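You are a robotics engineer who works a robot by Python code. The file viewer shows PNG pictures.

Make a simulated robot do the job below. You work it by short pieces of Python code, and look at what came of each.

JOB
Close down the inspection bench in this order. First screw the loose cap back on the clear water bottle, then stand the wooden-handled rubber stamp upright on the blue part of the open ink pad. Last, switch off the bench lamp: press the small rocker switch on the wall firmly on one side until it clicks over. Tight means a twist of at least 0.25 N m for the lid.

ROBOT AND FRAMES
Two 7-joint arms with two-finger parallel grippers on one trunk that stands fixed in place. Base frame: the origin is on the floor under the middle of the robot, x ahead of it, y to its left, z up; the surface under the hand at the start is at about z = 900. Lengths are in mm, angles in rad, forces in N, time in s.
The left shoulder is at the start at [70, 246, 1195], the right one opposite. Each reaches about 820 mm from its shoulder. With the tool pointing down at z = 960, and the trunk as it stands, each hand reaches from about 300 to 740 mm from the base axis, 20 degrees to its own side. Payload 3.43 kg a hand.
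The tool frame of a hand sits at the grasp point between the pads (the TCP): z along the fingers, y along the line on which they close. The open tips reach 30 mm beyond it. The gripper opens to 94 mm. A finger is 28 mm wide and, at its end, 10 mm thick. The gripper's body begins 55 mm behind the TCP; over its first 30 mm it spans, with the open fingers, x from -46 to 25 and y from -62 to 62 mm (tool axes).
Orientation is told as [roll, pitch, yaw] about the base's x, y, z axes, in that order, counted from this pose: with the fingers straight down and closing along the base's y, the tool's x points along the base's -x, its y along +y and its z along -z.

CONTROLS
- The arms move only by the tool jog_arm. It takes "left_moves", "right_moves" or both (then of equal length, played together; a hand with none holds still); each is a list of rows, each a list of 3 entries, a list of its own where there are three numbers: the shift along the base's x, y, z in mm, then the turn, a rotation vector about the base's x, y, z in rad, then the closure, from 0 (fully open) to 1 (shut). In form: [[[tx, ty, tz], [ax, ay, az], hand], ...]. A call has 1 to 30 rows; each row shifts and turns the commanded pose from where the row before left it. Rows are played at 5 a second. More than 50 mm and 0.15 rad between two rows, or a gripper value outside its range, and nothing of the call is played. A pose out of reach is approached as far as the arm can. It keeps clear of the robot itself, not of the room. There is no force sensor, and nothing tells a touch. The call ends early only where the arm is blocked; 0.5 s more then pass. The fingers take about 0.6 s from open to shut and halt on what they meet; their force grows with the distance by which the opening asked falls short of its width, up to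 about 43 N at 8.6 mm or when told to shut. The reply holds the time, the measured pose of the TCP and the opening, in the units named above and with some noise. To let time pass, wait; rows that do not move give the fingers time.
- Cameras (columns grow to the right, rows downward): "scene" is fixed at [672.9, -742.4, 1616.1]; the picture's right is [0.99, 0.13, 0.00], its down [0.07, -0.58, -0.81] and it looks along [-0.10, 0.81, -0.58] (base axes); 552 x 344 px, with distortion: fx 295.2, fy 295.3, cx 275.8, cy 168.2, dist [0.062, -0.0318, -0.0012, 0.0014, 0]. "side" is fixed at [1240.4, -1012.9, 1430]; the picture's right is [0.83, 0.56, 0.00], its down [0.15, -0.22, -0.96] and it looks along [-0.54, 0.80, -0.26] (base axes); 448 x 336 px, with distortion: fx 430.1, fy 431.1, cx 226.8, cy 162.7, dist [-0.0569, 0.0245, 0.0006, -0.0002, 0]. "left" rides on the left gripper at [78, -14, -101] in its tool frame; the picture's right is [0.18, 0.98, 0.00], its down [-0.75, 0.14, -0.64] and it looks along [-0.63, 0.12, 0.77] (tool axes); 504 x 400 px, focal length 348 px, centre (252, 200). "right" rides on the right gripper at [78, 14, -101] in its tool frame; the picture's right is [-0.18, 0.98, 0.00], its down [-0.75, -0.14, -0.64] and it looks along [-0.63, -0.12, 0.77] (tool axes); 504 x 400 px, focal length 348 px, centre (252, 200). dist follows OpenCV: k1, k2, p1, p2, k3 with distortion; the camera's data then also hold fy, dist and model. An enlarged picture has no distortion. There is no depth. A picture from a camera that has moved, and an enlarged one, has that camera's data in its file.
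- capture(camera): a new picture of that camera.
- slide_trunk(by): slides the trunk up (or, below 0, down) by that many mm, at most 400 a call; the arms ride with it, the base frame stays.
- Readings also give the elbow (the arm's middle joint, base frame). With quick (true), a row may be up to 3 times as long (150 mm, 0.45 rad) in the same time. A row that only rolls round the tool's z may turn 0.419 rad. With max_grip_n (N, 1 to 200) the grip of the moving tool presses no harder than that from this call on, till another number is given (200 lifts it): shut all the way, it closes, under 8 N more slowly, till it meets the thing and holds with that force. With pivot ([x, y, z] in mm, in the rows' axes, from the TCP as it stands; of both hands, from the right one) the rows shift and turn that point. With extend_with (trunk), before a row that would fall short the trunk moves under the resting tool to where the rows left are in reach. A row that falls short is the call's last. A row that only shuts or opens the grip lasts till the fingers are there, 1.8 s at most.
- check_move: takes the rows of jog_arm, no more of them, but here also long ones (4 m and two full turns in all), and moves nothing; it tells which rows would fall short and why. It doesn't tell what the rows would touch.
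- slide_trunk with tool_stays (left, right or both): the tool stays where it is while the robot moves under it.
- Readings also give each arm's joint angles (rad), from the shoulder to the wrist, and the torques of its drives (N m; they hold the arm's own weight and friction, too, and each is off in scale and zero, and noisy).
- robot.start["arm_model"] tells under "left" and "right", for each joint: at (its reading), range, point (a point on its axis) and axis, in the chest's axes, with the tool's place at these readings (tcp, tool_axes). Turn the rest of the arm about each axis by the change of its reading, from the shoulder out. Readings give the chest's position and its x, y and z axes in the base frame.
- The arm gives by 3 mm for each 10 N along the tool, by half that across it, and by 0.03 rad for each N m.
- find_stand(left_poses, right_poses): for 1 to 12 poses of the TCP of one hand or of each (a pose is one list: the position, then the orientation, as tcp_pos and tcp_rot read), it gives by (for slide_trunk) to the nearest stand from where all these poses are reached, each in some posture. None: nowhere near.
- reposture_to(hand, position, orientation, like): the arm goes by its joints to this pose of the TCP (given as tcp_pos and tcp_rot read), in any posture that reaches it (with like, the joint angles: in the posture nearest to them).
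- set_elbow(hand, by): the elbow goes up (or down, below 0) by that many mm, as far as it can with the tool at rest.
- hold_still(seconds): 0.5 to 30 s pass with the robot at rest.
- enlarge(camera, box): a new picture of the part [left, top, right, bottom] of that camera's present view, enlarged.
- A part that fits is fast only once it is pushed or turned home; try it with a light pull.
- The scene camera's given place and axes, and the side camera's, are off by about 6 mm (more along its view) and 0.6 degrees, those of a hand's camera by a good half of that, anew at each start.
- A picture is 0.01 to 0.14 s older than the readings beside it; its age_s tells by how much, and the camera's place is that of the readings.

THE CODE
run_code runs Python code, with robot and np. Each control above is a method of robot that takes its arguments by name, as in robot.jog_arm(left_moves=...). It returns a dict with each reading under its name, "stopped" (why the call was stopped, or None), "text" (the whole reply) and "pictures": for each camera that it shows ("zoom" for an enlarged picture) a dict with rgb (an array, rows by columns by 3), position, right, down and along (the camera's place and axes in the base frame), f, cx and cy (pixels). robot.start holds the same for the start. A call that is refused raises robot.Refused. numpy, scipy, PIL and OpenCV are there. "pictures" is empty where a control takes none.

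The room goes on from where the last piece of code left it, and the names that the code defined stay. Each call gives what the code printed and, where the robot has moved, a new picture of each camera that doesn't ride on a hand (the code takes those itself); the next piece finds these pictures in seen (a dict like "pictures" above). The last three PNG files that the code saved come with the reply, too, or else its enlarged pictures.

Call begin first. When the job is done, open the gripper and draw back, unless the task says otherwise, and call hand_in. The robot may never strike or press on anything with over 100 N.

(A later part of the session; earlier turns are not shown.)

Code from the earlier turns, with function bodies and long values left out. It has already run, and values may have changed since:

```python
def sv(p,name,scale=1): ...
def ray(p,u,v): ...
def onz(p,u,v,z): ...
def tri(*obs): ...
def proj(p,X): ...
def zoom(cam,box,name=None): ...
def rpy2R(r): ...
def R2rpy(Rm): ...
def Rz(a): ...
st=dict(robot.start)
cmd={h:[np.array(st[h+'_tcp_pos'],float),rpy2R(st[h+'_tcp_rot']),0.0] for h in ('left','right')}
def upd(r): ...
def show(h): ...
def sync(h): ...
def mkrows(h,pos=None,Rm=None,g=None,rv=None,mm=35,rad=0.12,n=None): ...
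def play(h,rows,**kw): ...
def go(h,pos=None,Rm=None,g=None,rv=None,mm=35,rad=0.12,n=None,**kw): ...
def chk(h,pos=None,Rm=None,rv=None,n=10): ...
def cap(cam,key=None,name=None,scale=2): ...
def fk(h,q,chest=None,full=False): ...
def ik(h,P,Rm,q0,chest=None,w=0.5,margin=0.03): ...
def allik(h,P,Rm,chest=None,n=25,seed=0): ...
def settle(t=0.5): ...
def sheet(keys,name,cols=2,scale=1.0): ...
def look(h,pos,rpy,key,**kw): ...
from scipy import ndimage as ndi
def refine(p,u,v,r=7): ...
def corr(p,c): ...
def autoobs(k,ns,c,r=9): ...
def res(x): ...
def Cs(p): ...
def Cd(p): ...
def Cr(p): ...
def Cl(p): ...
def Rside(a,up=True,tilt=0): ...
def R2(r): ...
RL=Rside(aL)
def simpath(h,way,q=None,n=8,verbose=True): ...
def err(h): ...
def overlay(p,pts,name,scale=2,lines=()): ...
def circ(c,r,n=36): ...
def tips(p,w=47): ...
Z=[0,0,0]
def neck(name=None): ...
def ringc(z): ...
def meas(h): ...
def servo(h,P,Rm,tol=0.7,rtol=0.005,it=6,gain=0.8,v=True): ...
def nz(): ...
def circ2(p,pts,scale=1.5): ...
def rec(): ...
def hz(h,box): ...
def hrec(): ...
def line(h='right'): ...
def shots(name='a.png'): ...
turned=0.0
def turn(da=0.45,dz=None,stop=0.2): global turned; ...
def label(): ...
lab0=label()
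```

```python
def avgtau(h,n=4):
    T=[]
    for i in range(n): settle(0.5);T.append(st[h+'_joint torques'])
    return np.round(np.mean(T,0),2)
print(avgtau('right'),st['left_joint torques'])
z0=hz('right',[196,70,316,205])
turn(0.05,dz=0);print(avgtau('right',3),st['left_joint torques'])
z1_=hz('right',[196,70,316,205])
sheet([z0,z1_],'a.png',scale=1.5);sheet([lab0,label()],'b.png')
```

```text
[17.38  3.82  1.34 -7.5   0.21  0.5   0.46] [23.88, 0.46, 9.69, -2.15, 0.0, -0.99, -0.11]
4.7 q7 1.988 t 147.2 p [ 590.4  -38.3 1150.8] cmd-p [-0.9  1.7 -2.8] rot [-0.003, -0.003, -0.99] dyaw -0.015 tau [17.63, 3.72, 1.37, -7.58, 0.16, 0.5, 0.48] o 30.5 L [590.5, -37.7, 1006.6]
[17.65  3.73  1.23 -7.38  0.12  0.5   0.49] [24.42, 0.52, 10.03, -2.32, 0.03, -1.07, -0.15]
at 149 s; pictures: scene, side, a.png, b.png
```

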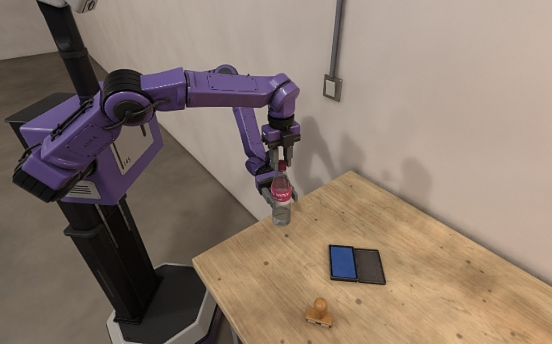

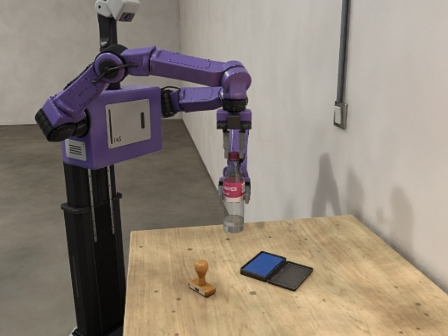

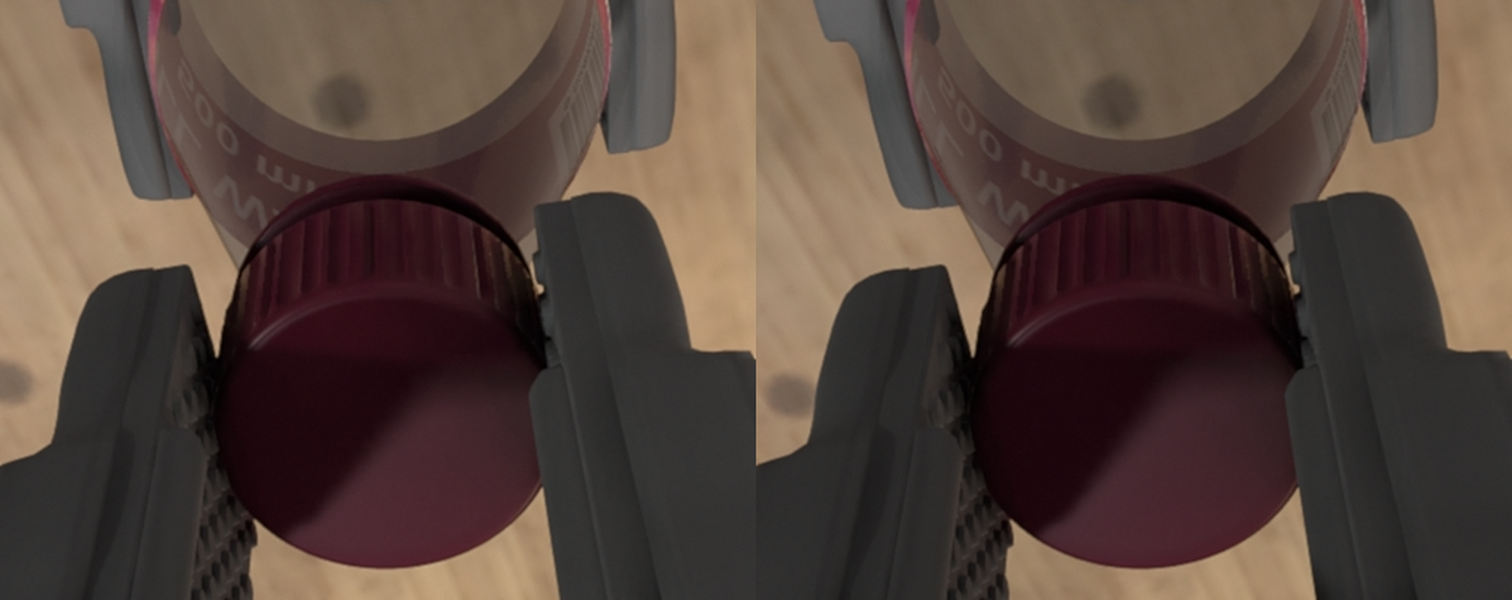

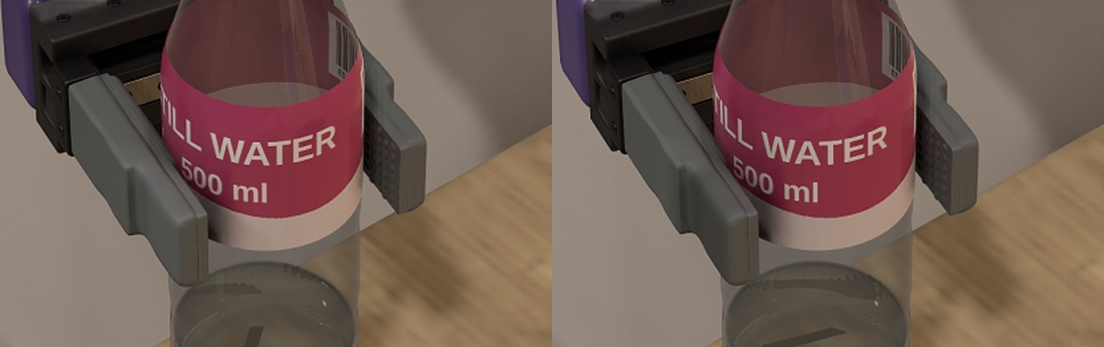

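```python
def ribs(): return zoom('side',[226,149,244,163])
r0=ribs();turn(0.06,dz=0);turn(0.06,dz=0);print(avgtau('right',3));r1=ribs()
z2_=hz('right',[196,70,316,205])
sheet([z1_,z2_],'a.png',scale=1.5);sheet([r0,r1],'b.png',scale=1.5)
def prof(z,y0,y1,x0,x1):
    g=z['rgb'][y0:y1,x0:x1,0].astype(float).mean(0);return g-ndi.gaussian_filter1d(g,6)
def shift(a,b):
    c=[np.dot(a[12:-12],b[12+s:len(b)-12+s]) for s in range(-12,12)];return np.argmax(c)-12,np.round(np.array(c)/max(c),1)
print('hand cam rib shift',shift(prof(z1_,145,180,200,320),prof(z2_,145,180,200,320)),shift(prof(z0,145,180,200,320),prof(z1_,145,180,200,320)))
```

```text
4.76 q7 2.037 t 149.9 p [ 590.5  -38.4 1150.8] cmd-p [-1.   1.8 -2.8] rot [-0.003, -0.003, -1.043] dyaw -0.022 tau [17.56, 4.28, 0.94, -7.76, 0.15, 0.6, 0.62] o 30.5 L [590.4, -37.8, 1006.6]
4.82 q7 2.082 t 150.9 p [ 589.6  -39.4 1149.8] cmd-p [-0.1  2.8 -1.8] rot [0.004, -0.008, -1.102] dyaw -0.023 tau [16.92, 4.0, 0.75, -7.61, 0.3, 0.52, 0.83] o 30.6 L [590.0, -38.0, 1006.7]
[17.36  4.5   0.85 -7.51  0.25  0.59  0.83]
hand cam rib shift (np.int64(-7), array([-0.4, -0.1,  0.2,  0.6,  0.9,  1. ,  0.9,  0.6,  0.4,  0.1, -0.1,
       -0.4, -0.5, -0.6, -0.6, -0.6, -0.5, -0.4, -0.2, -0. ,  0.1,  0.2,
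        0.4,  0.5])) (np.int64(0), array([-0.1, -0.4, -0.6, -0.7, -0.7, -0.6, -0.5, -0.2,  0. ,  0.3,  0.6,
        0.9,  1. ,  0.9,  0.6,  0.3,  0. , -0.2, -0.4, -0.6, -0.6, -0.5,
       -0.5, -0.4]))
at 152 s; pictures: scene, side, a.png, b.png
```

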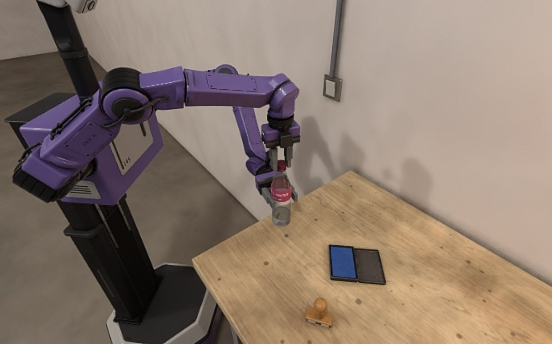

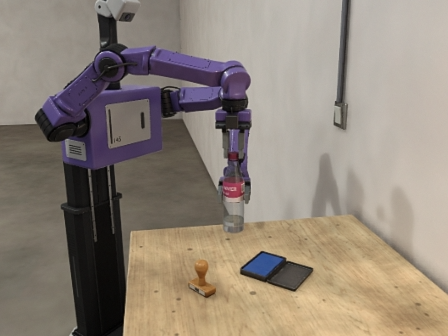

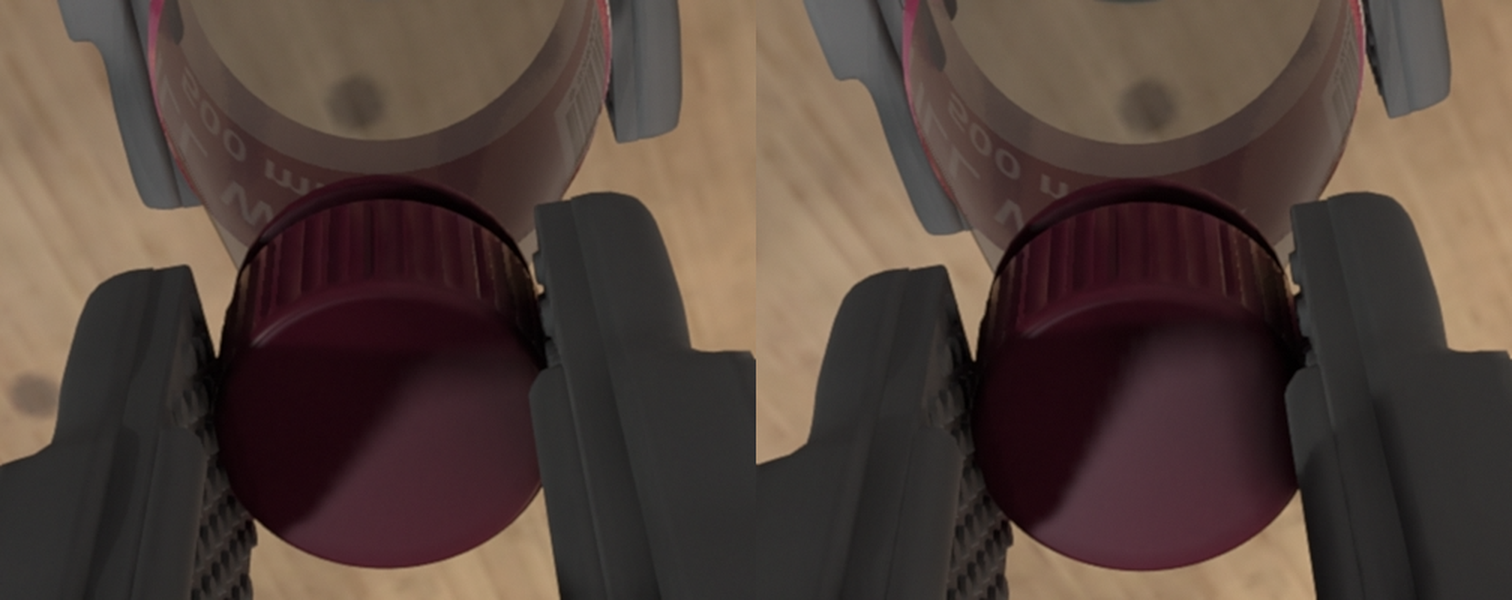

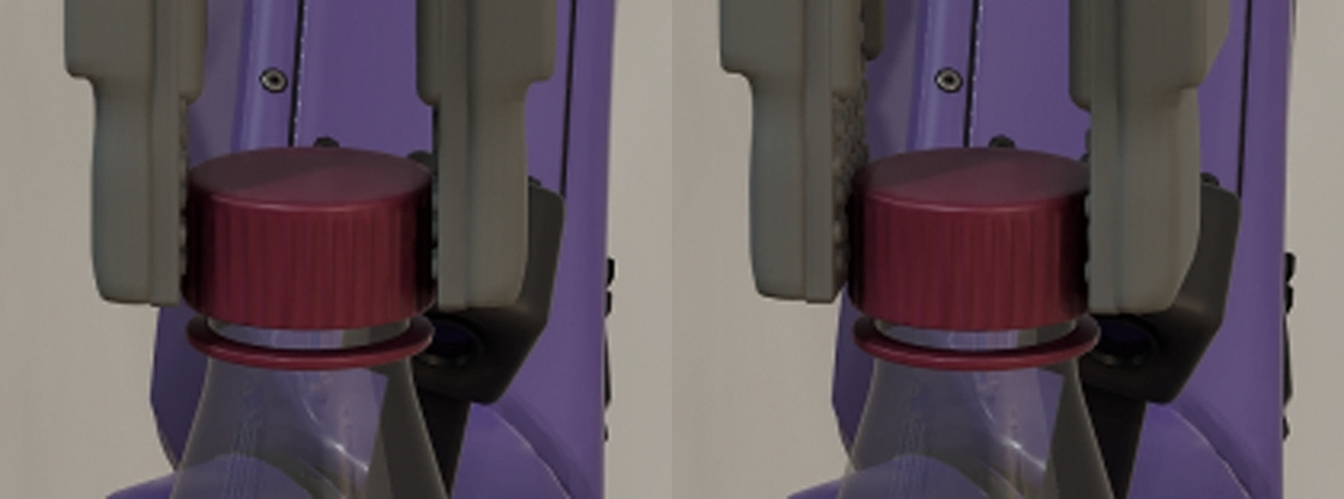

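```python
play('right',[[Z,Z,0.62]]);line()
play('right',[[Z,Z,0.35]]);settle();line()
play('right',[[[0,0,12],Z,0.35]]*2+[[[0,0,20],Z,0.35]]*2);settle();line()
a,b=nz()
play('left',[[Z,Z,0.29]]);settle();print(st['left_opening'])
play('left',[[Z,Z,0.2]]);play('left',[[Z,Z,0.0]]);settle();show('left')
a2,b2=nz();sheet([a,b,a2,b2],'a.png',scale=1.2)
```

```text
t 153.1 p [ 589.8  -39.5 1150.6] cmd-p [-0.3  2.9 -2.6] rot [0.001, 0.0, -1.116] dyaw -0.009 tau [18.1, 3.34, 0.86, -7.37, 0.04, 0.13, 0.07] o 35.4 L [591.7, -38.3, 1005.8]
t 154.2 p [ 590.1  -39.3 1150.3] cmd-p [-0.6  2.7 -2.3] rot [0.0, -0.001, -1.12] dyaw -0.005 tau [17.7, 4.04, 1.28, -6.99, -0.07, 0.05, 0.03] o 61.5 L [591.5, -38.5, 1005.8]
t 155.9 p [ 590.5  -36.8 1213.8] cmd-p [-1.   0.2 -1.8] rot [0.0, -0.001, -1.12] dyaw -0.005 tau [17.94, 4.37, 1.04, -7.31, -0.08, 0.14, -0.02] o 61.5 L [591.4, -38.6, 1005.8]
67.1
left t 159.2 pos [590.9, -37.9, 1005.9] rot [-1.156, 1.57, 0.989] open 94.0 | cmd [ 591.7  -38.5 1005. ] [-2.142  1.571  0.   ] 
   q [1.785, 0.33, 0.705, 1.607, 2.178, -0.916, 0.159] tau [24.15, 0.69, 9.56, -2.72, -0.02, -1.08, -0.07] elbow [349.2, 321.8, 1235.1] stopped None
at 159 s; pictures: scene, side, a.png
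```

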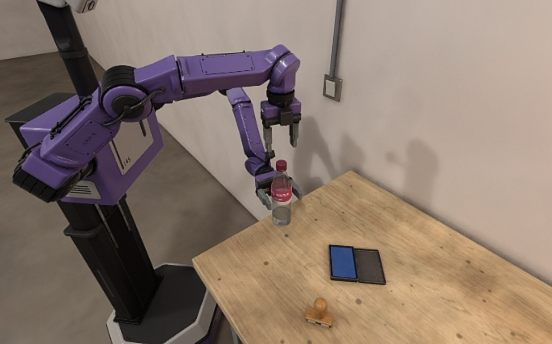

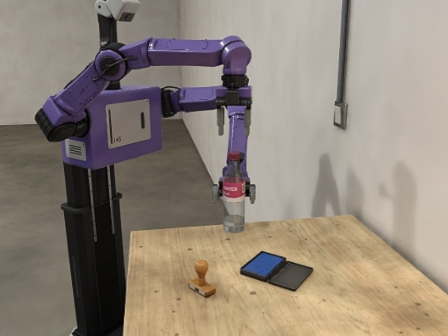

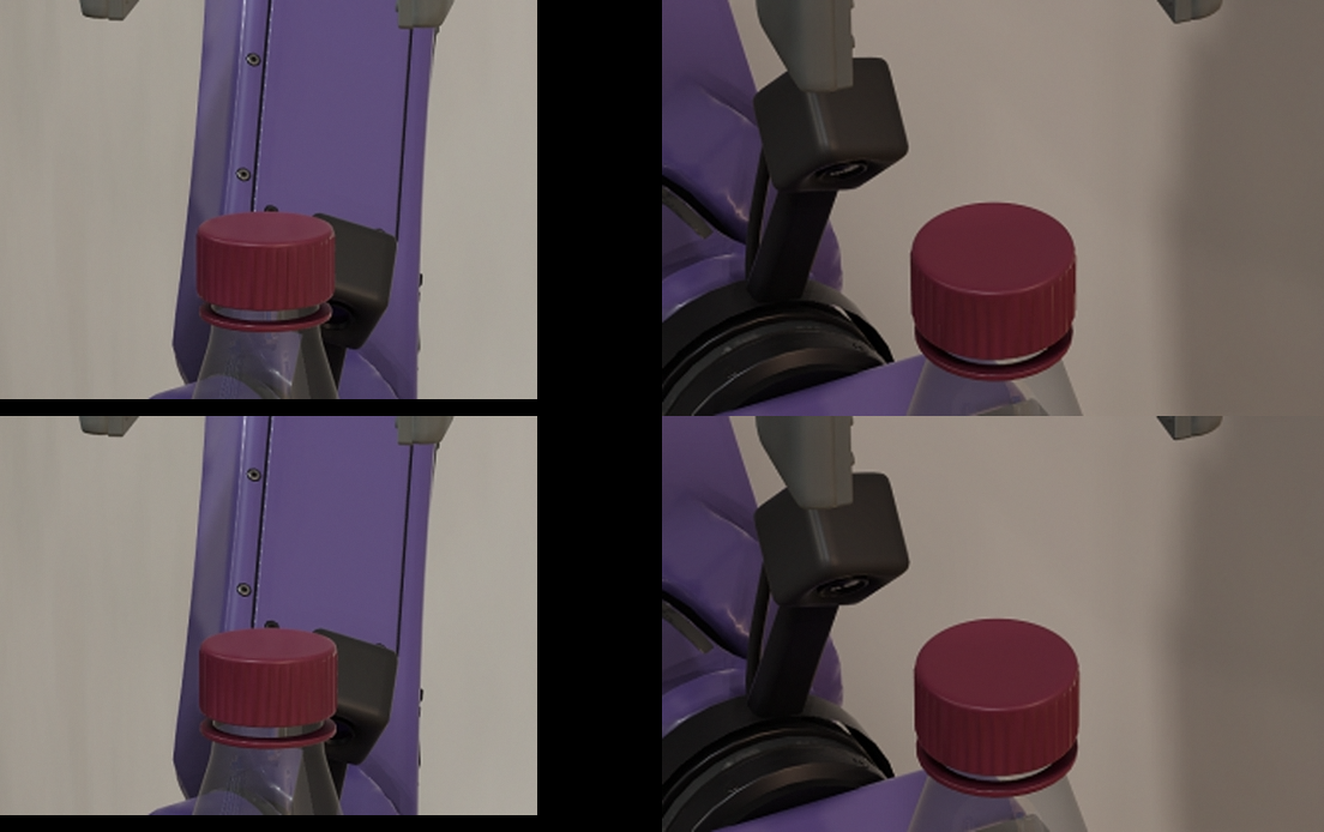

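```python
sync('left');cmd['left'][2]=0.0
go('left',cmd['left'][0]-70*RL[:,2],mm=14)
go('left',cmd['left'][0]-80*RL[:,2]+[0,0,30],mm=25);show('left')
sync('right');cmd['right'][2]=0.35
go('right',[540,-230,1220],rpy2R([0,0,0.3]),g=0.0);show('right')
s1=zoom('side',[178,255,228,302]);s2=zoom('scene',[295,293,345,333])
sheet([s1,s2],'a.png',scale=1.6)
p1=zoom('side',[235,243,300,292]);p2=zoom('scene',[318,238,392,288])
sheet([p1,p2],'b.png',scale=1.6)
```

```text
left t 162.2 pos [509.3, 86.3, 1034.9] rot [-0.514, 1.57, 1.628] open 94.0 | cmd [ 509.9   88.3 1035.9] [-1.156  1.57   0.989] 
   q [2.065, 0.747, 0.45, 2.056, 1.969, -0.976, 0.169] tau [18.36, -1.02, 9.07, -1.02, -0.13, -1.22, -0.01] elbow [276.2, 432.8, 1282.3] stopped None
right t 165.3 pos [540.8, -232.3, 1218.7] rot [0.001, 0.0, 0.302] open 93.9 | cmd [ 540. -230. 1220.] [0.  0.  0.3] 
   q [2.562, 0.501, 0.667, 1.41, -0.141, -1.824, 0.747] tau [15.58, -2.3, 5.33, -5.63, -0.14, 0.01, 0.03] elbow [231.7, -372.5, 1405.1] stopped None
at 165 s; pictures: scene, side, a.png, b.png
```

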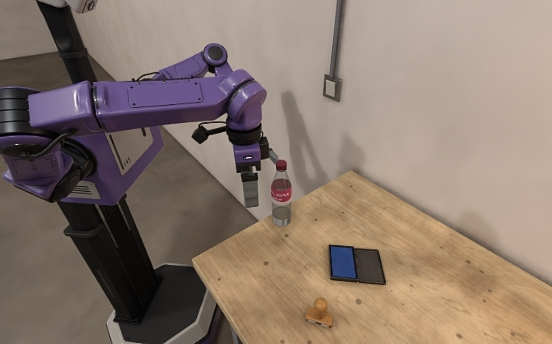

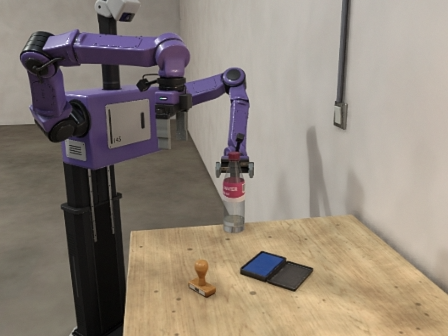

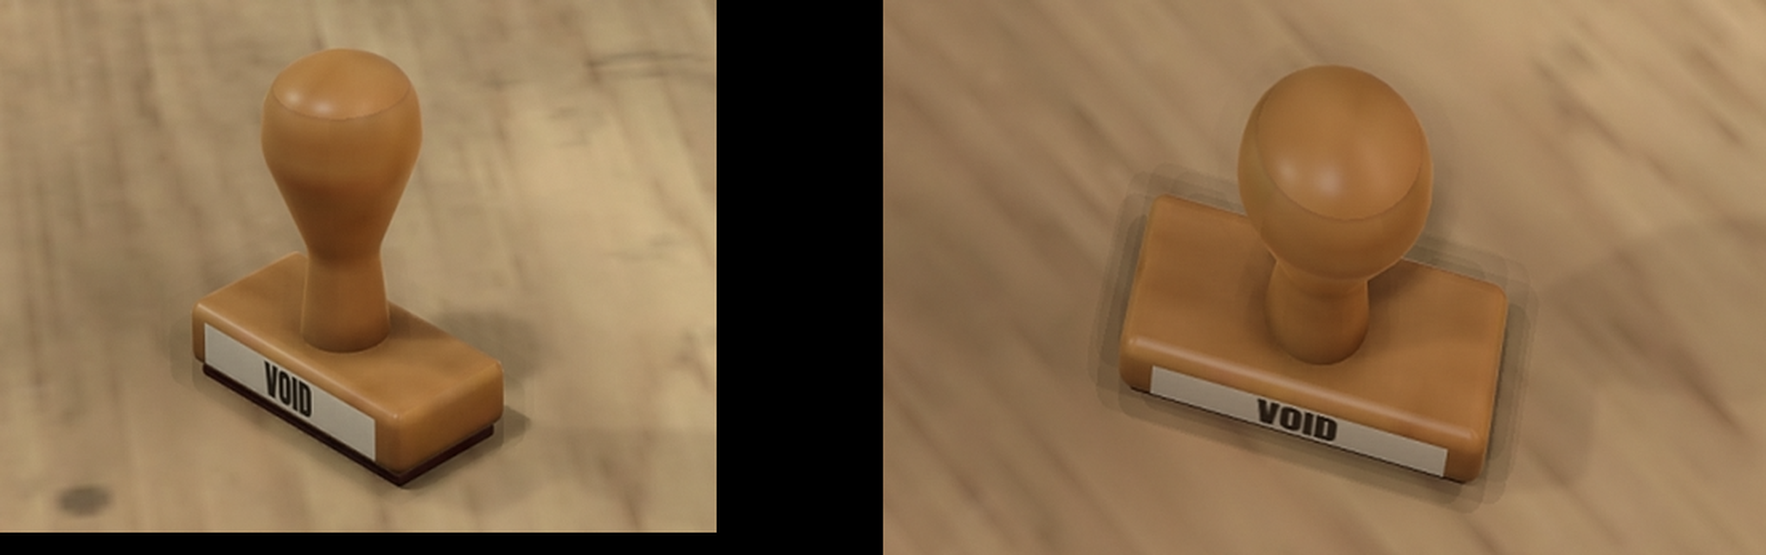

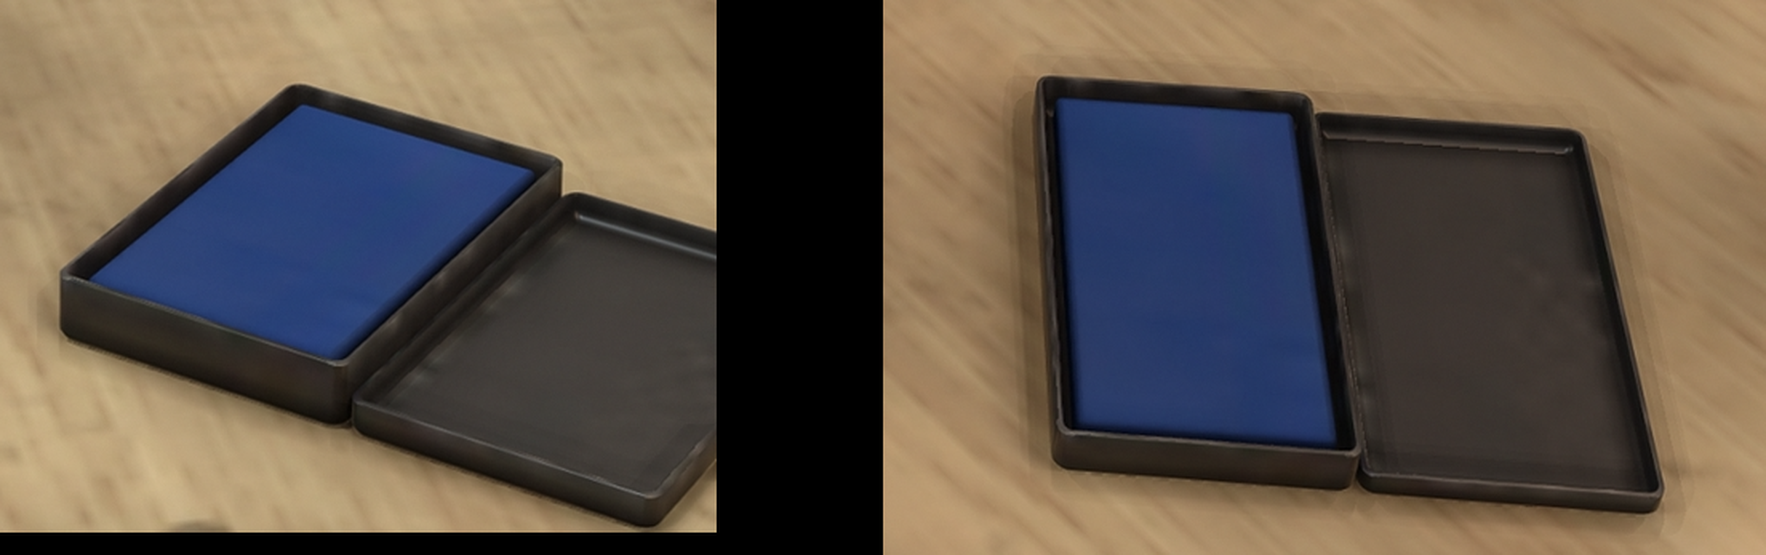

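```python
def t2(pa,pb,a,b,s=1.6,ox=883.2):
    X,e=tri((Cd(pa),a[0]/s,a[1]/s),(Cs(pb),(b[0]-ox)/s,b[1]/s));return X,e
for n,a,b in [('label TL',(205,323),(1152,367)),('label TR',(375,420),(1447,449)),('label BR',(375,461),(1443,477)),('base far left',(298,252),(1158,195)),('base far right',(503,363),(1508,288)),('base near left',(192,303),(1122,340)),('base near right',(398,417),(1482,440)),('knob ctr',(342,132),(1335,172)),('knob topring ctr',(342,88),(1338,143)),('neck base',(345,327),(1318,316))]:
    X,e=t2(s1,s2,a,b);print(n,np.round(X,1),e)
print('knob dia',161/1.6/s1['f']*((np.array([714,-352,960])-Cd(s1)['position'])@Cd(s1)['along']))
o,d=ray(Cd(s1),342/1.6,48/1.6);print('top', o+d*((np.array([714.4,-352])-o[:2])@d[:2])/(d[:2]@d[:2]))
rim=[]
for n,a,b in [('rim FL',(294,85),(1040,76)),('rim FR',(562,160),(1310,94)),('rim NR',(343,366),(1357,452)),('rim NL',(61,272),(1058,430)),('blue FL',(302,104),(1057,99)),('blue FR',(534,171),(1293,114))]:
    X,e=t2(p1,p2,a,b);print(n,np.round(X,1),e);rim.append(X)
print(np.mean(rim[:4],0))
```

```text
label TL [ 687.9 -363.1  913.1] [0.1, 0.1]
label TR [ 736.8 -371.2  913.2] [0.0, 0.0]
label BR [ 736.9 -371.5  904.4] [0.0, 0.0]
base far left [ 687.9 -333.3  914.5] [0.2, 0.2]
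base far right [ 747.4 -343.8  915.3] [0.1, 0.1]
base near left [ 682.5 -360.1  914.5] [0.2, 0.2]
base near right [ 742.2 -370.6  915.6] [0.3, 0.3]
knob ctr [ 715. -352.  959.] [0.2, 0.2]
knob topring ctr [ 714.9 -352.1  968.4] [0.1, 0.1]
neck base [ 715.3 -353.   916.7] [0.1, 0.1]
knob dia 31.41119514468749
top [ 714.86123987 -351.63586501  976.89367778]
rim FL [ 742.7 -135.4  914. ] [0.3, 0.3]
rim FR [ 813.5 -134.3  915. ] [0.2, 0.2]
rim NR [ 815.7 -241.1  913.8] [0.0, 0.0]
rim NL [ 745.2 -243.   914.2] [0.4, 0.4]
blue FL [ 747.5 -140.7  912.3] [0.3, 0.3]
blue FR [ 809.  -139.7  913.1] [0.0, 0.0]
[ 779.26224579 -188.46757177  914.24449638]
at 165 s; pictures: none, as the robot has not moved
```

```python
STP=np.array([715.0,-352.0,959.0]);PAD=np.array([779.3,-188.5,959+13.5])
tl=0.6;a0=np.radians(-58);a1=np.radians(40)
Rp=Rside(a0,True,tl);Rq=Rside(a1,True,tl)
sync('right')
w1=(np.array([620,-300,1150.]),rpy2R([0,0,a0+np.pi]))
w2=(STP-70*Rp[:,2]+[0,0,50],Rp)
q=simpath('right',[w1,w2,(STP,Rp),(STP+[0,0,60],Rp),(PAD+[0,0,45],Rq),(PAD,Rq),(PAD-80*Rq[:,2]+[0,0,20],Rq)],n=6)
rows=[];save=[cmd['right'][0].copy(),cmd['right'][1].copy()]
for (P,Rm),n in zip([w1,w2,(STP,Rp),(STP+[0,0,60],Rp),(PAD+[0,0,45],Rq),(PAD,Rq),(PAD-80*Rq[:,2]+[0,0,20],Rq)],[5,5,3,2,8,2,2]):
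    rows+=mkrows('right',P,Rm,n=n);cmd['right'][0]=np.array(P);cmd['right'][1]=Rm
cmd['right'][0],cmd['right'][1]=save
print(robot.check_move(right_moves=rows)['text'])
```

```text
[ 567. -255. 1196.] [ 2.39  0.57  0.82  1.31 -0.27 -1.89  0.16] err 0.0 elb [ 258. -385. 1371.] wr [ 567. -255. 1386.]
[ 594. -277. 1173.] [ 2.22  0.61  0.97  1.19 -0.38 -1.95 -0.45] err 0.0 elb [ 280. -393. 1337.] wr [ 594. -277. 1363.]
[ 620. -300. 1150.] [ 2.06  0.61  1.12  1.04 -0.49 -2.01 -1.11] err 0.0 elb [ 299. -391. 1306.] wr [ 620. -300. 1340.]
[ 641. -301. 1116.] [ 2.06  0.58  1.05  1.2  -0.87 -1.8  -1.05] err 0.0 elb [ 302. -385. 1305.] wr [ 609. -250. 1296.]
[ 663. -302. 1082.] [ 2.03  0.5   0.94  1.28 -1.22 -1.68 -0.89] err 0.0 elb [ 315. -366. 1299.] wr [ 602. -205. 1234.]
[ 684. -303. 1049.] [ 1.95  0.37  0.81  1.26 -1.49 -1.66 -0.67] err 0.0 elb [ 335. -331. 1281.] wr [ 601. -170. 1156.]
[ 695. -319. 1019.] [ 1.87  0.37  0.79  1.19 -1.55 -1.58 -0.7 ] err 0.0 elb [ 341. -331. 1262.] wr [ 612. -186. 1126.]
[ 705. -336.  989.] [ 1.8   0.35  0.78  1.1  -1.61 -1.5  -0.74] err 0.0 elb [ 346. -328. 1241.] wr [ 622. -203. 1096.]
[ 715. -352.  959.] [ 1.71  0.33  0.77  0.98 -1.65 -1.41 -0.79] err 0.0 elb [ 350. -322. 1217.] wr [ 632. -219. 1066.]
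[ 715. -352.  979.] [ 1.75  0.35  0.77  1.02 -1.63 -1.44 -0.8 ] err 0.0 elb [ 348. -326. 1229.] wr [ 632. -219. 1086.]
[ 715. -352.  999.] [ 1.8   0.36  0.78  1.04 -1.61 -1.46 -0.81] err 0.0 elb [ 345. -330. 1240.] wr [ 632. -219. 1106.]
[ 715. -352. 1019.] [ 1.83  0.38  0.79  1.07 -1.59 -1.49 -0.83] err 0.0 elb [ 342. -334. 1251.] wr [ 632. -219. 1126.]
[ 736. -298. 1018.] [ 1.91  0.51  0.79  1.32 -1.98 -1.01 -1.16] err 0.0 elb [ 324. -370. 1266.] wr [ 595. -230. 1126.]
[ 758. -243. 1018.] [ 1.94  0.52  0.7   1.27 -2.05 -0.34 -1.74] err 0.0 elb [ 321. -373. 1271.] wr [ 602. -263. 1125.]
[ 779. -188. 1018.] [ 1.87  0.21  0.28  0.82 -2.48  0.64 -1.7 ] err 0.0 elb [ 350. -298. 1256.] wr [ 659. -289. 1125.]
[ 779. -188. 1002.] [ 1.83  0.21  0.29  0.8  -2.47  0.63 -1.72] err 0.0 elb [ 352. -298. 1245.] wr [ 659. -289. 1110.]
[ 779. -188.  988.] [ 1.79  0.21  0.31  0.78 -2.46  0.63 -1.74] err 0.0 elb [ 354. -298. 1234.] wr [ 659. -289. 1095.]
[ 779. -188.  972.] [ 1.75  0.21  0.32  0.74 -2.45  0.63 -1.76] err 0.0 elb [ 355. -297. 1222.] wr [ 659. -289. 1080.]
[ 762. -203.  994.] [ 1.88  0.29  0.33  0.94 -2.44  0.58 -1.81] err 0.0 elb [ 345. -319. 1257.] wr [ 642. -303. 1101.]
[ 746. -217. 1016.] [ 1.99  0.35  0.32  1.08 -2.45  0.55 -1.83] err 0.0 elb [ 332. -338. 1285.] wr [ 625. -317. 1123.]
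[ 729. -231. 1038.] [ 2.1   0.41  0.3   1.2  -2.46  0.54 -1.84] err 0.0 elb [ 316. -354. 1309.] wr [ 608. -332. 1145.]
every row is in reach
at 165 s; pictures: scene, side
```

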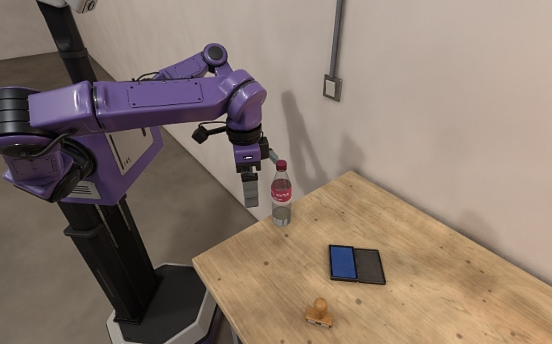

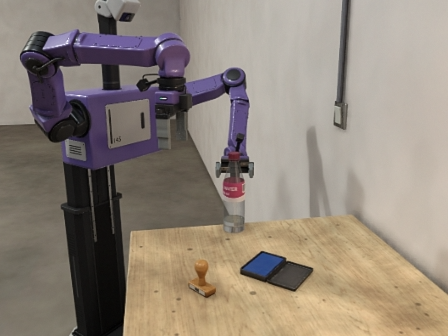

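```python
ch0=np.array(st['chest position'])
for dz,tl,a0d,a1d in [(-100,0.75,-58,35),(-150,0.7,-58,38),(-200,0.65,-58,40)]:
    print('----',dz,tl)
    ch=ch0+[0,0,dz];q=np.array([2.0,0.4,0.8,1.1,-1.3,-1.5,-0.8])
    for f,P in [(0,STP),(0,STP+[0,0,60])]+[(f,STP+[0,0,60]+(PAD+[0,0,45]-STP-[0,0,60])*f) for f in np.linspace(0.125,1,8)]+[(1,PAD)]:
        Rm=Rside(np.radians(a0d+(a1d-a0d)*f),True,tl);q,e=ik('right',P,Rm,q,ch);pts=fk('right',q,ch,True)[2]
        print(np.round(P),R2(q),round(e,1),np.round(pts[3]),np.round(pts[5]))
```

```text
---- -100 0.75
[ 715. -352.  959.] [ 1.94  0.39  0.78  1.03 -1.37 -1.47 -1.01] 0.0 [ 335. -337. 1178.] [ 641. -234. 1088.]
[ 715. -352. 1019.] [ 2.02  0.39  0.82  1.02 -1.29 -1.55 -1.07] 0.0 [ 326. -338. 1200.] [ 641. -234. 1148.]
[ 723. -332. 1019.] [ 2.05  0.45  0.85  1.12 -1.4  -1.41 -1.22] 0.0 [ 319. -352. 1205.] [ 627. -231. 1148.]
[ 731. -311. 1019.] [ 2.05  0.49  0.88  1.19 -1.48 -1.26 -1.39] 0.0 [ 314. -364. 1205.] [ 617. -232. 1148.]
[ 739. -291. 1018.] [ 2.04  0.54  0.92  1.23 -1.53 -1.12 -1.59] 0.0 [ 310. -374. 1201.] [ 611. -236. 1148.]
[ 747. -270. 1018.] [ 2.01  0.57  0.98  1.23 -1.54 -0.98 -1.84] 0.0 [ 309. -382. 1194.] [ 611. -242. 1148.]
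[ 755. -250. 1018.] [ 1.96  0.59  1.06  1.2  -1.47 -0.88 -2.15] 0.0 [ 311. -386. 1182.] [ 616. -250. 1148.]
[ 763. -229. 1018.] [ 1.88  0.59  1.18  1.12 -1.33 -0.83 -2.51] 0.0 [ 317. -385. 1165.] [ 627. -258. 1147.]
[ 771. -209. 1018.] [ 1.77  0.55  1.34  1.   -1.15 -0.86 -2.89] 0.0 [ 327. -375. 1144.] [ 644. -264. 1147.]
[ 779. -188. 1018.] [ 1.35  0.44  2.23  0.97 -1.57 -1.29 -2.97] 23.5 [ 338. -350. 1057.] [ 647. -255. 1150.]
[ 779. -188.  972.] [ 1.32  0.49  2.1   1.02 -1.57 -1.15 -2.97] 28.4 [ 332. -361. 1047.] [ 643. -251. 1107.]
---- -150 0.7
[ 715. -352.  959.] [ 2.02  0.39  0.79  1.05 -1.35 -1.53 -1.02] 0.0 [ 327. -337. 1149.] [ 638. -229. 1081.]
[ 715. -352. 1019.] [ 2.09  0.38  0.83  1.   -1.28 -1.62 -1.09] 0.0 [ 320. -334. 1168.] [ 638. -229. 1141.]
[ 723. -332. 1019.] [ 2.11  0.44  0.86  1.12 -1.39 -1.46 -1.24] 0.0 [ 312. -350. 1172.] [ 622. -227. 1141.]
[ 731. -311. 1019.] [ 2.12  0.5   0.9   1.2  -1.47 -1.31 -1.42] 0.0 [ 305. -365. 1172.] [ 611. -230. 1141.]
[ 739. -291. 1018.] [ 2.11  0.55  0.95  1.24 -1.52 -1.15 -1.63] 0.0 [ 301. -377. 1167.] [ 604. -236. 1141.]
[ 747. -270. 1018.] [ 2.08  0.59  1.01  1.24 -1.51 -1.01 -1.89] 0.0 [ 300. -386. 1158.] [ 604. -245. 1141.]
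[ 755. -250. 1018.] [ 2.02  0.61  1.1   1.2  -1.43 -0.9  -2.21] 0.0 [ 303. -391. 1145.] [ 610. -255. 1140.]
[ 763. -229. 1018.] [ 1.92  0.61  1.23  1.12 -1.28 -0.86 -2.59] 0.0 [ 311. -389. 1127.] [ 622. -264. 1140.]
[ 771. -209. 1018.] [ 1.81  0.56  1.4   0.98 -1.08 -0.91 -2.97] 0.0 [ 323. -377. 1107.] [ 641. -273. 1140.]
[ 779. -188. 1018.] [ 1.37  0.42  2.36  0.99 -1.57 -1.4  -2.97] 31.7 [ 341. -345. 1015.] [ 639. -261. 1144.]
[ 779. -188.  972.] [ 1.32  0.48  2.25  1.05 -1.57 -1.26 -2.97] 36.0 [ 333. -359. 1001.] [ 637. -257. 1101.]
---- -200 0.65
[ 715. -352.  959.] [ 2.08  0.38  0.8   1.04 -1.33 -1.6  -1.04] 0.0 [ 321. -334. 1117.] [ 635. -224. 1074.]
[ 715. -352. 1019.] [ 2.14  0.35  0.84  0.95 -1.27 -1.67 -1.13] 0.0 [ 315. -326. 1132.] [ 635. -224. 1134.]
[ 723. -332. 1019.] [ 2.17  0.43  0.88  1.09 -1.37 -1.51 -1.28] 0.0 [ 305. -346. 1138.] [ 618. -223. 1134.]
[ 731. -311. 1019.] [ 2.18  0.49  0.92  1.17 -1.46 -1.35 -1.46] 0.0 [ 298. -363. 1137.] [ 605. -227. 1134.]
[ 739. -291. 1018.] [ 2.17  0.55  0.98  1.22 -1.5  -1.19 -1.68] 0.0 [ 293. -377. 1131.] [ 598. -236. 1133.]
[ 747. -270. 1018.] [ 2.13  0.59  1.05  1.22 -1.49 -1.04 -1.94] 0.0 [ 293. -387. 1122.] [ 598. -246. 1133.]
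[ 755. -250. 1018.] [ 2.07  0.61  1.14  1.18 -1.4  -0.93 -2.27] 0.0 [ 297. -392. 1107.] [ 604. -258. 1133.]
[ 763. -229. 1018.] [ 1.97  0.61  1.29  1.09 -1.23 -0.9  -2.65] 0.0 [ 307. -389. 1089.] [ 617. -270. 1133.]
[ 771. -209. 1018.] [ 1.74  0.55  1.7   0.93 -1.2  -1.07 -2.97] 0.0 [ 327. -373. 1046.] [ 637. -279. 1133.]
[ 779. -188. 1018.] [ 1.41  0.38  2.47  0.97 -1.57 -1.48 -2.97] 37.3 [ 345. -337.  978.] [ 632. -267. 1137.]
[ 779. -188.  972.] [ 1.34  0.44  2.38  1.04 -1.57 -1.37 -2.97] 40.7 [ 338. -352.  959.] [ 632. -263. 1095.]
at 165 s; pictures: none, as the robot has not moved
```

```python
for dz,tl,a0d,a1d in [(-120,0.72,-58,38),(-60,0.75,-58,38)]:
    print('----',dz,tl)
    ch=ch0+[0,0,dz];q=np.array([2.0,0.4,0.8,1.1,-1.3,-1.5,2.1])
    for f,P in [(0,STP),(0,STP+[0,0,50])]+[(f,STP+[0,0,50]+(PAD+[0,0,35]-STP-[0,0,50])*f) for f in np.linspace(0.125,1,8)]+[(1,PAD)]:
        Rm=Rside(np.radians(a0d+(a1d-a0d)*f),False,tl);q,e=ik('right',P,Rm,q,ch);pts=fk('right',q,ch,True)[2]
        print(np.round(P),R2(q),round(e,1),np.round(pts[3]),np.round(pts[5]),np.round(P+Rm@[78,14,-101]))
```

```text
---- -120 0.72
[ 715. -352.  959.] [ 1.98  0.38  0.76  1.05 -1.36 -1.49  2.14] 0.0 [ 332. -336. 1168.] [ 639. -231. 1084.] [ 659. -237.  967.]
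[ 715. -352. 1009.] [ 2.04  0.39  0.79  1.03 -1.3  -1.56  2.08] 0.0 [ 325. -336. 1186.] [ 639. -231. 1134.] [ 659. -237. 1017.]
[ 723. -332. 1009.] [ 2.07  0.44  0.82  1.14 -1.41 -1.4   1.94] 0.0 [ 316. -351. 1191.] [ 624. -229. 1134.] [ 645. -230. 1017.]
[ 731. -311. 1009.] [ 2.08  0.5   0.86  1.22 -1.51 -1.25  1.76] 0.0 [ 310. -365. 1191.] [ 613. -231. 1134.] [ 633. -228. 1017.]
[ 739. -291. 1008.] [ 2.07  0.54  0.9   1.26 -1.56 -1.09  1.55] 0.0 [ 306. -377. 1187.] [ 607. -237. 1134.] [ 626. -230. 1016.]
[ 747. -270. 1008.] [ 2.04  0.58  0.96  1.26 -1.56 -0.95  1.29] 0.0 [ 305. -385. 1179.] [ 606. -245. 1134.] [ 624. -234. 1016.]
[ 755. -250. 1008.] [ 1.98  0.6   1.05  1.22 -1.48 -0.83  0.96] 0.0 [ 307. -390. 1166.] [ 612. -255. 1133.] [ 627. -240. 1016.]
[ 763. -229. 1008.] [ 1.89  0.61  1.19  1.14 -1.31 -0.79  0.56] 0.0 [ 314. -390. 1147.] [ 625. -264. 1133.] [ 636. -247. 1016.]
[ 771. -209. 1008.] [ 1.77  0.57  1.36  1.   -1.11 -0.85  0.16] 0.0 [ 325. -378. 1124.] [ 643. -272. 1133.] [ 651. -252. 1016.]
[ 779. -188. 1008.] [ 1.67  0.46  1.54  0.77 -0.9  -1.01 -0.21] 0.0 [ 340. -349. 1105.] [ 667. -276. 1133.] [ 670. -256. 1015.]
[ 779. -188.  972.] [ 1.62  0.48  1.53  0.79 -0.92 -0.94 -0.24] 0.0 [ 340. -353. 1090.] [ 667. -276. 1098.] [ 670. -256.  980.]
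---- -60 0.75
[ 715. -352.  959.] [ 1.87  0.37  0.75  1.02 -1.4  -1.4   2.16] 0.0 [ 341. -332. 1201.] [ 641. -234. 1088.] [ 660. -237.  971.]
[ 715. -352. 1009.] [ 1.96  0.39  0.77  1.03 -1.35 -1.47  2.12] 0.0 [ 333. -336. 1223.] [ 641. -234. 1138.] [ 660. -237. 1021.]
[ 723. -332. 1009.] [ 1.99  0.44  0.79  1.14 -1.46 -1.32  1.98] 0.0 [ 326. -350. 1229.] [ 626. -232. 1138.] [ 645. -230. 1021.]
[ 731. -311. 1009.] [ 2.    0.49  0.82  1.22 -1.56 -1.17  1.81] 0.0 [ 320. -363. 1230.] [ 616. -233. 1138.] [ 634. -228. 1020.]
[ 739. -291. 1008.] [ 1.99  0.53  0.86  1.25 -1.62 -1.01  1.6 ] 0.0 [ 316. -373. 1227.] [ 610. -239. 1138.] [ 627. -230. 1020.]
[ 747. -270. 1008.] [ 1.96  0.56  0.91  1.25 -1.63 -0.86  1.34] 0.0 [ 314. -381. 1221.] [ 610. -246. 1138.] [ 624. -234. 1020.]
[ 755. -250. 1008.] [ 1.91  0.58  0.99  1.21 -1.54 -0.74  1.  ] 0.0 [ 315. -386. 1208.] [ 616. -255. 1138.] [ 628. -240. 1020.]
[ 763. -229. 1008.] [ 1.81  0.59  1.13  1.13 -1.36 -0.7   0.57] 0.0 [ 320. -386. 1188.] [ 628. -263. 1137.] [ 637. -247. 1020.]
[ 771. -209. 1008.] [ 1.69  0.56  1.33  0.99 -1.14 -0.77  0.13] 0.0 [ 329. -376. 1162.] [ 646. -270. 1137.] [ 651. -252. 1019.]
[ 779. -188. 1008.] [ 1.59  0.46  1.52  0.77 -0.92 -0.93 -0.26] 0.0 [ 342. -348. 1142.] [ 670. -274. 1137.] [ 671. -256. 1019.]
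[ 779. -188.  972.] [ 1.53  0.45  1.53  0.75 -0.93 -0.87 -0.31] 0.0 [ 343. -346. 1125.] [ 670. -274. 1102.] [ 671. -256.  984.]
at 165 s; pictures: none, as the robot has not moved
```

```python
sync('left');cmd['left'][2]=0.0
go('left',[500,170,1200],mm=30);show('left')
r=upd(robot.slide_trunk(by=-120));print(st['chest position'],st['left_tcp_pos'],st['right_tcp_pos'],r['stopped'])
sync('left');sync('right');cmd['right'][2]=0.0
tl=0.72;a0=np.radians(-58);a1=np.radians(38)
Rp=Rside(a0,False,tl);Rq=Rside(a1,False,tl)
w1=(np.array([620,-320,1100.]),rpy2R([0,-0.3,-0.5]))
w2=(STP-20*Rp[:,2]+[0,0,60],Rp)
q=simpath('right',[w1,w2],n=6)
go('right',*w1,mm=30);go('right',*w2,g=0.25,mm=25);settle();show('right');print(err('right'))
p=cap('right','s1');overlay(Cr(p),circ(STP,15.7)+tips(p,st['right_opening']/2),'a.png')
```

```text
left t 167.4 pos [500.0, 170.3, 1200.2] rot [-0.557, 1.57, 1.585] open 94.0 | cmd [ 500.  170. 1200.] [-1.232  1.569  0.908] 
   q [2.896, 0.887, 0.033, 2.204, 1.56, -0.794, 0.75] tau [14.72, -3.77, 8.93, -4.11, 0.23, -0.94, 0.01] elbow [144.9, 468.6, 1367.9] stopped None
[0.8, -1.3, 1078.5] [499.3, 169.4, 1080.4] [540.6, -232.7, 1100.0] None
[ 567. -262. 1100.] [ 2.57  0.5   0.61  1.37 -0.24 -1.72  0.91] err 0.0 elb [ 233. -373. 1285.] wr [ 548. -258. 1289.]
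[ 594. -291. 1100.] [ 2.57  0.48  0.53  1.32 -0.31 -1.6   1.06] err 0.0 elb [ 235. -368. 1287.] wr [ 558. -277. 1286.]
[ 620. -320. 1100.] [ 2.55  0.44  0.45  1.25 -0.37 -1.5   1.22] err 0.0 elb [ 242. -358. 1287.] wr [ 571. -293. 1282.]
[ 649. -326. 1077.] [ 2.52  0.32  0.36  1.26 -0.54 -1.31  1.4 ] err 0.0 elb [ 256. -330. 1288.] wr [ 583. -267. 1246.]
[ 678. -333. 1055.] [ 2.43  0.17  0.25  1.21 -0.67 -1.2   1.63] err 0.0 elb [ 279. -291. 1277.] wr [ 603. -242. 1204.]
[ 707. -339. 1032.] [ 2.28  0.03  0.13  1.07 -0.73 -1.19  1.89] err 0.0 elb [ 309. -251. 1246.] wr [ 631. -218. 1157.]
right t 174.3 pos [707.9, -337.1, 1030.3] rot [-0.006, -0.85, -1.007] open 71.2 | cmd [ 707.  -339.2 1032.2] [ 0.    -0.851 -1.012] 
   q [2.279, 0.009, 0.108, 1.068, -0.7, -1.173, 1.871] tau [19.78, 0.19, -0.13, -7.35, -0.7, -0.17, 0.0] elbow [309.4, -246.4, 1245.5] stopped None
(array([ 0.86792678,  2.14865165, -1.88769344]), array([-0.00143214,  0.00377487,  0.0007817 ]))
at 174 s; pictures: scene, side, a.png
```

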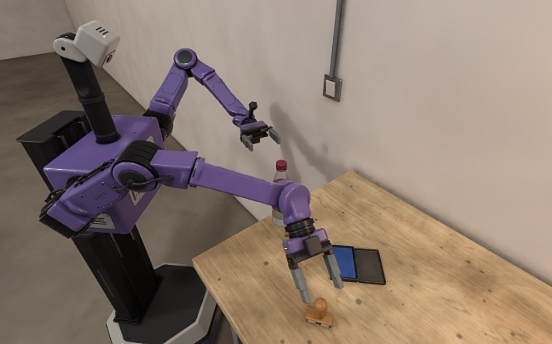

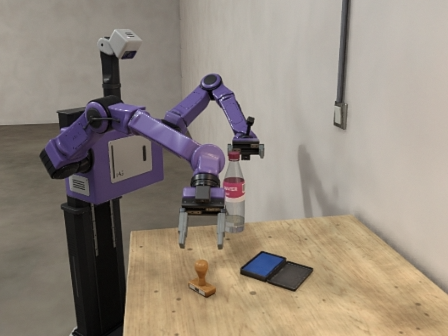

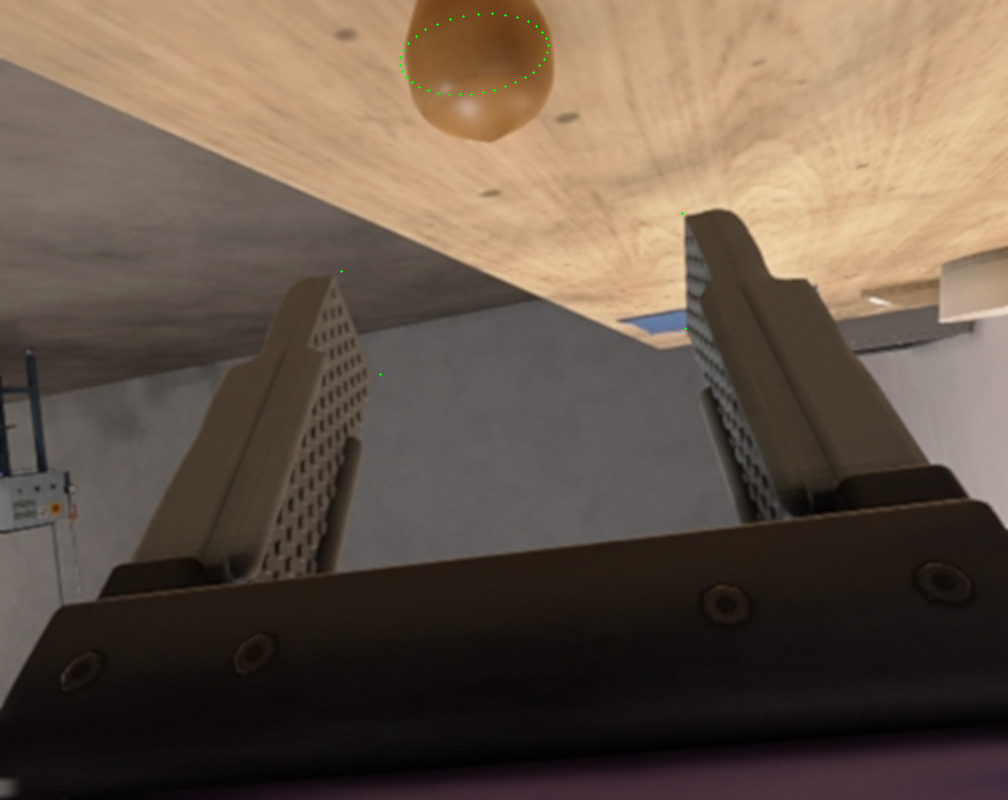

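```python
G=STP-8*Rp[:,2]
go('right',G+[0,0,20],Rp,mm=15);settle()
servo('right',G,Rp,tol=1.0,it=5)
p=cap('right','s2');overlay(Cr(p),circ(STP,15.7)+tips(p,st['right_opening']/2),'a.png')
s1=zoom('side',[165,235,245,302]);s2=zoom('scene',[280,270,365,335]);sheet([s1,s2],'b.png',scale=1.5)
```

```text
servo 1 pos [ 711.7 -346.4  965.2] e [-0.11  0.5   0.92] er [ 0.0023 -0.004   0.0016]
at 178 s; pictures: scene, side, a.png, b.png
```

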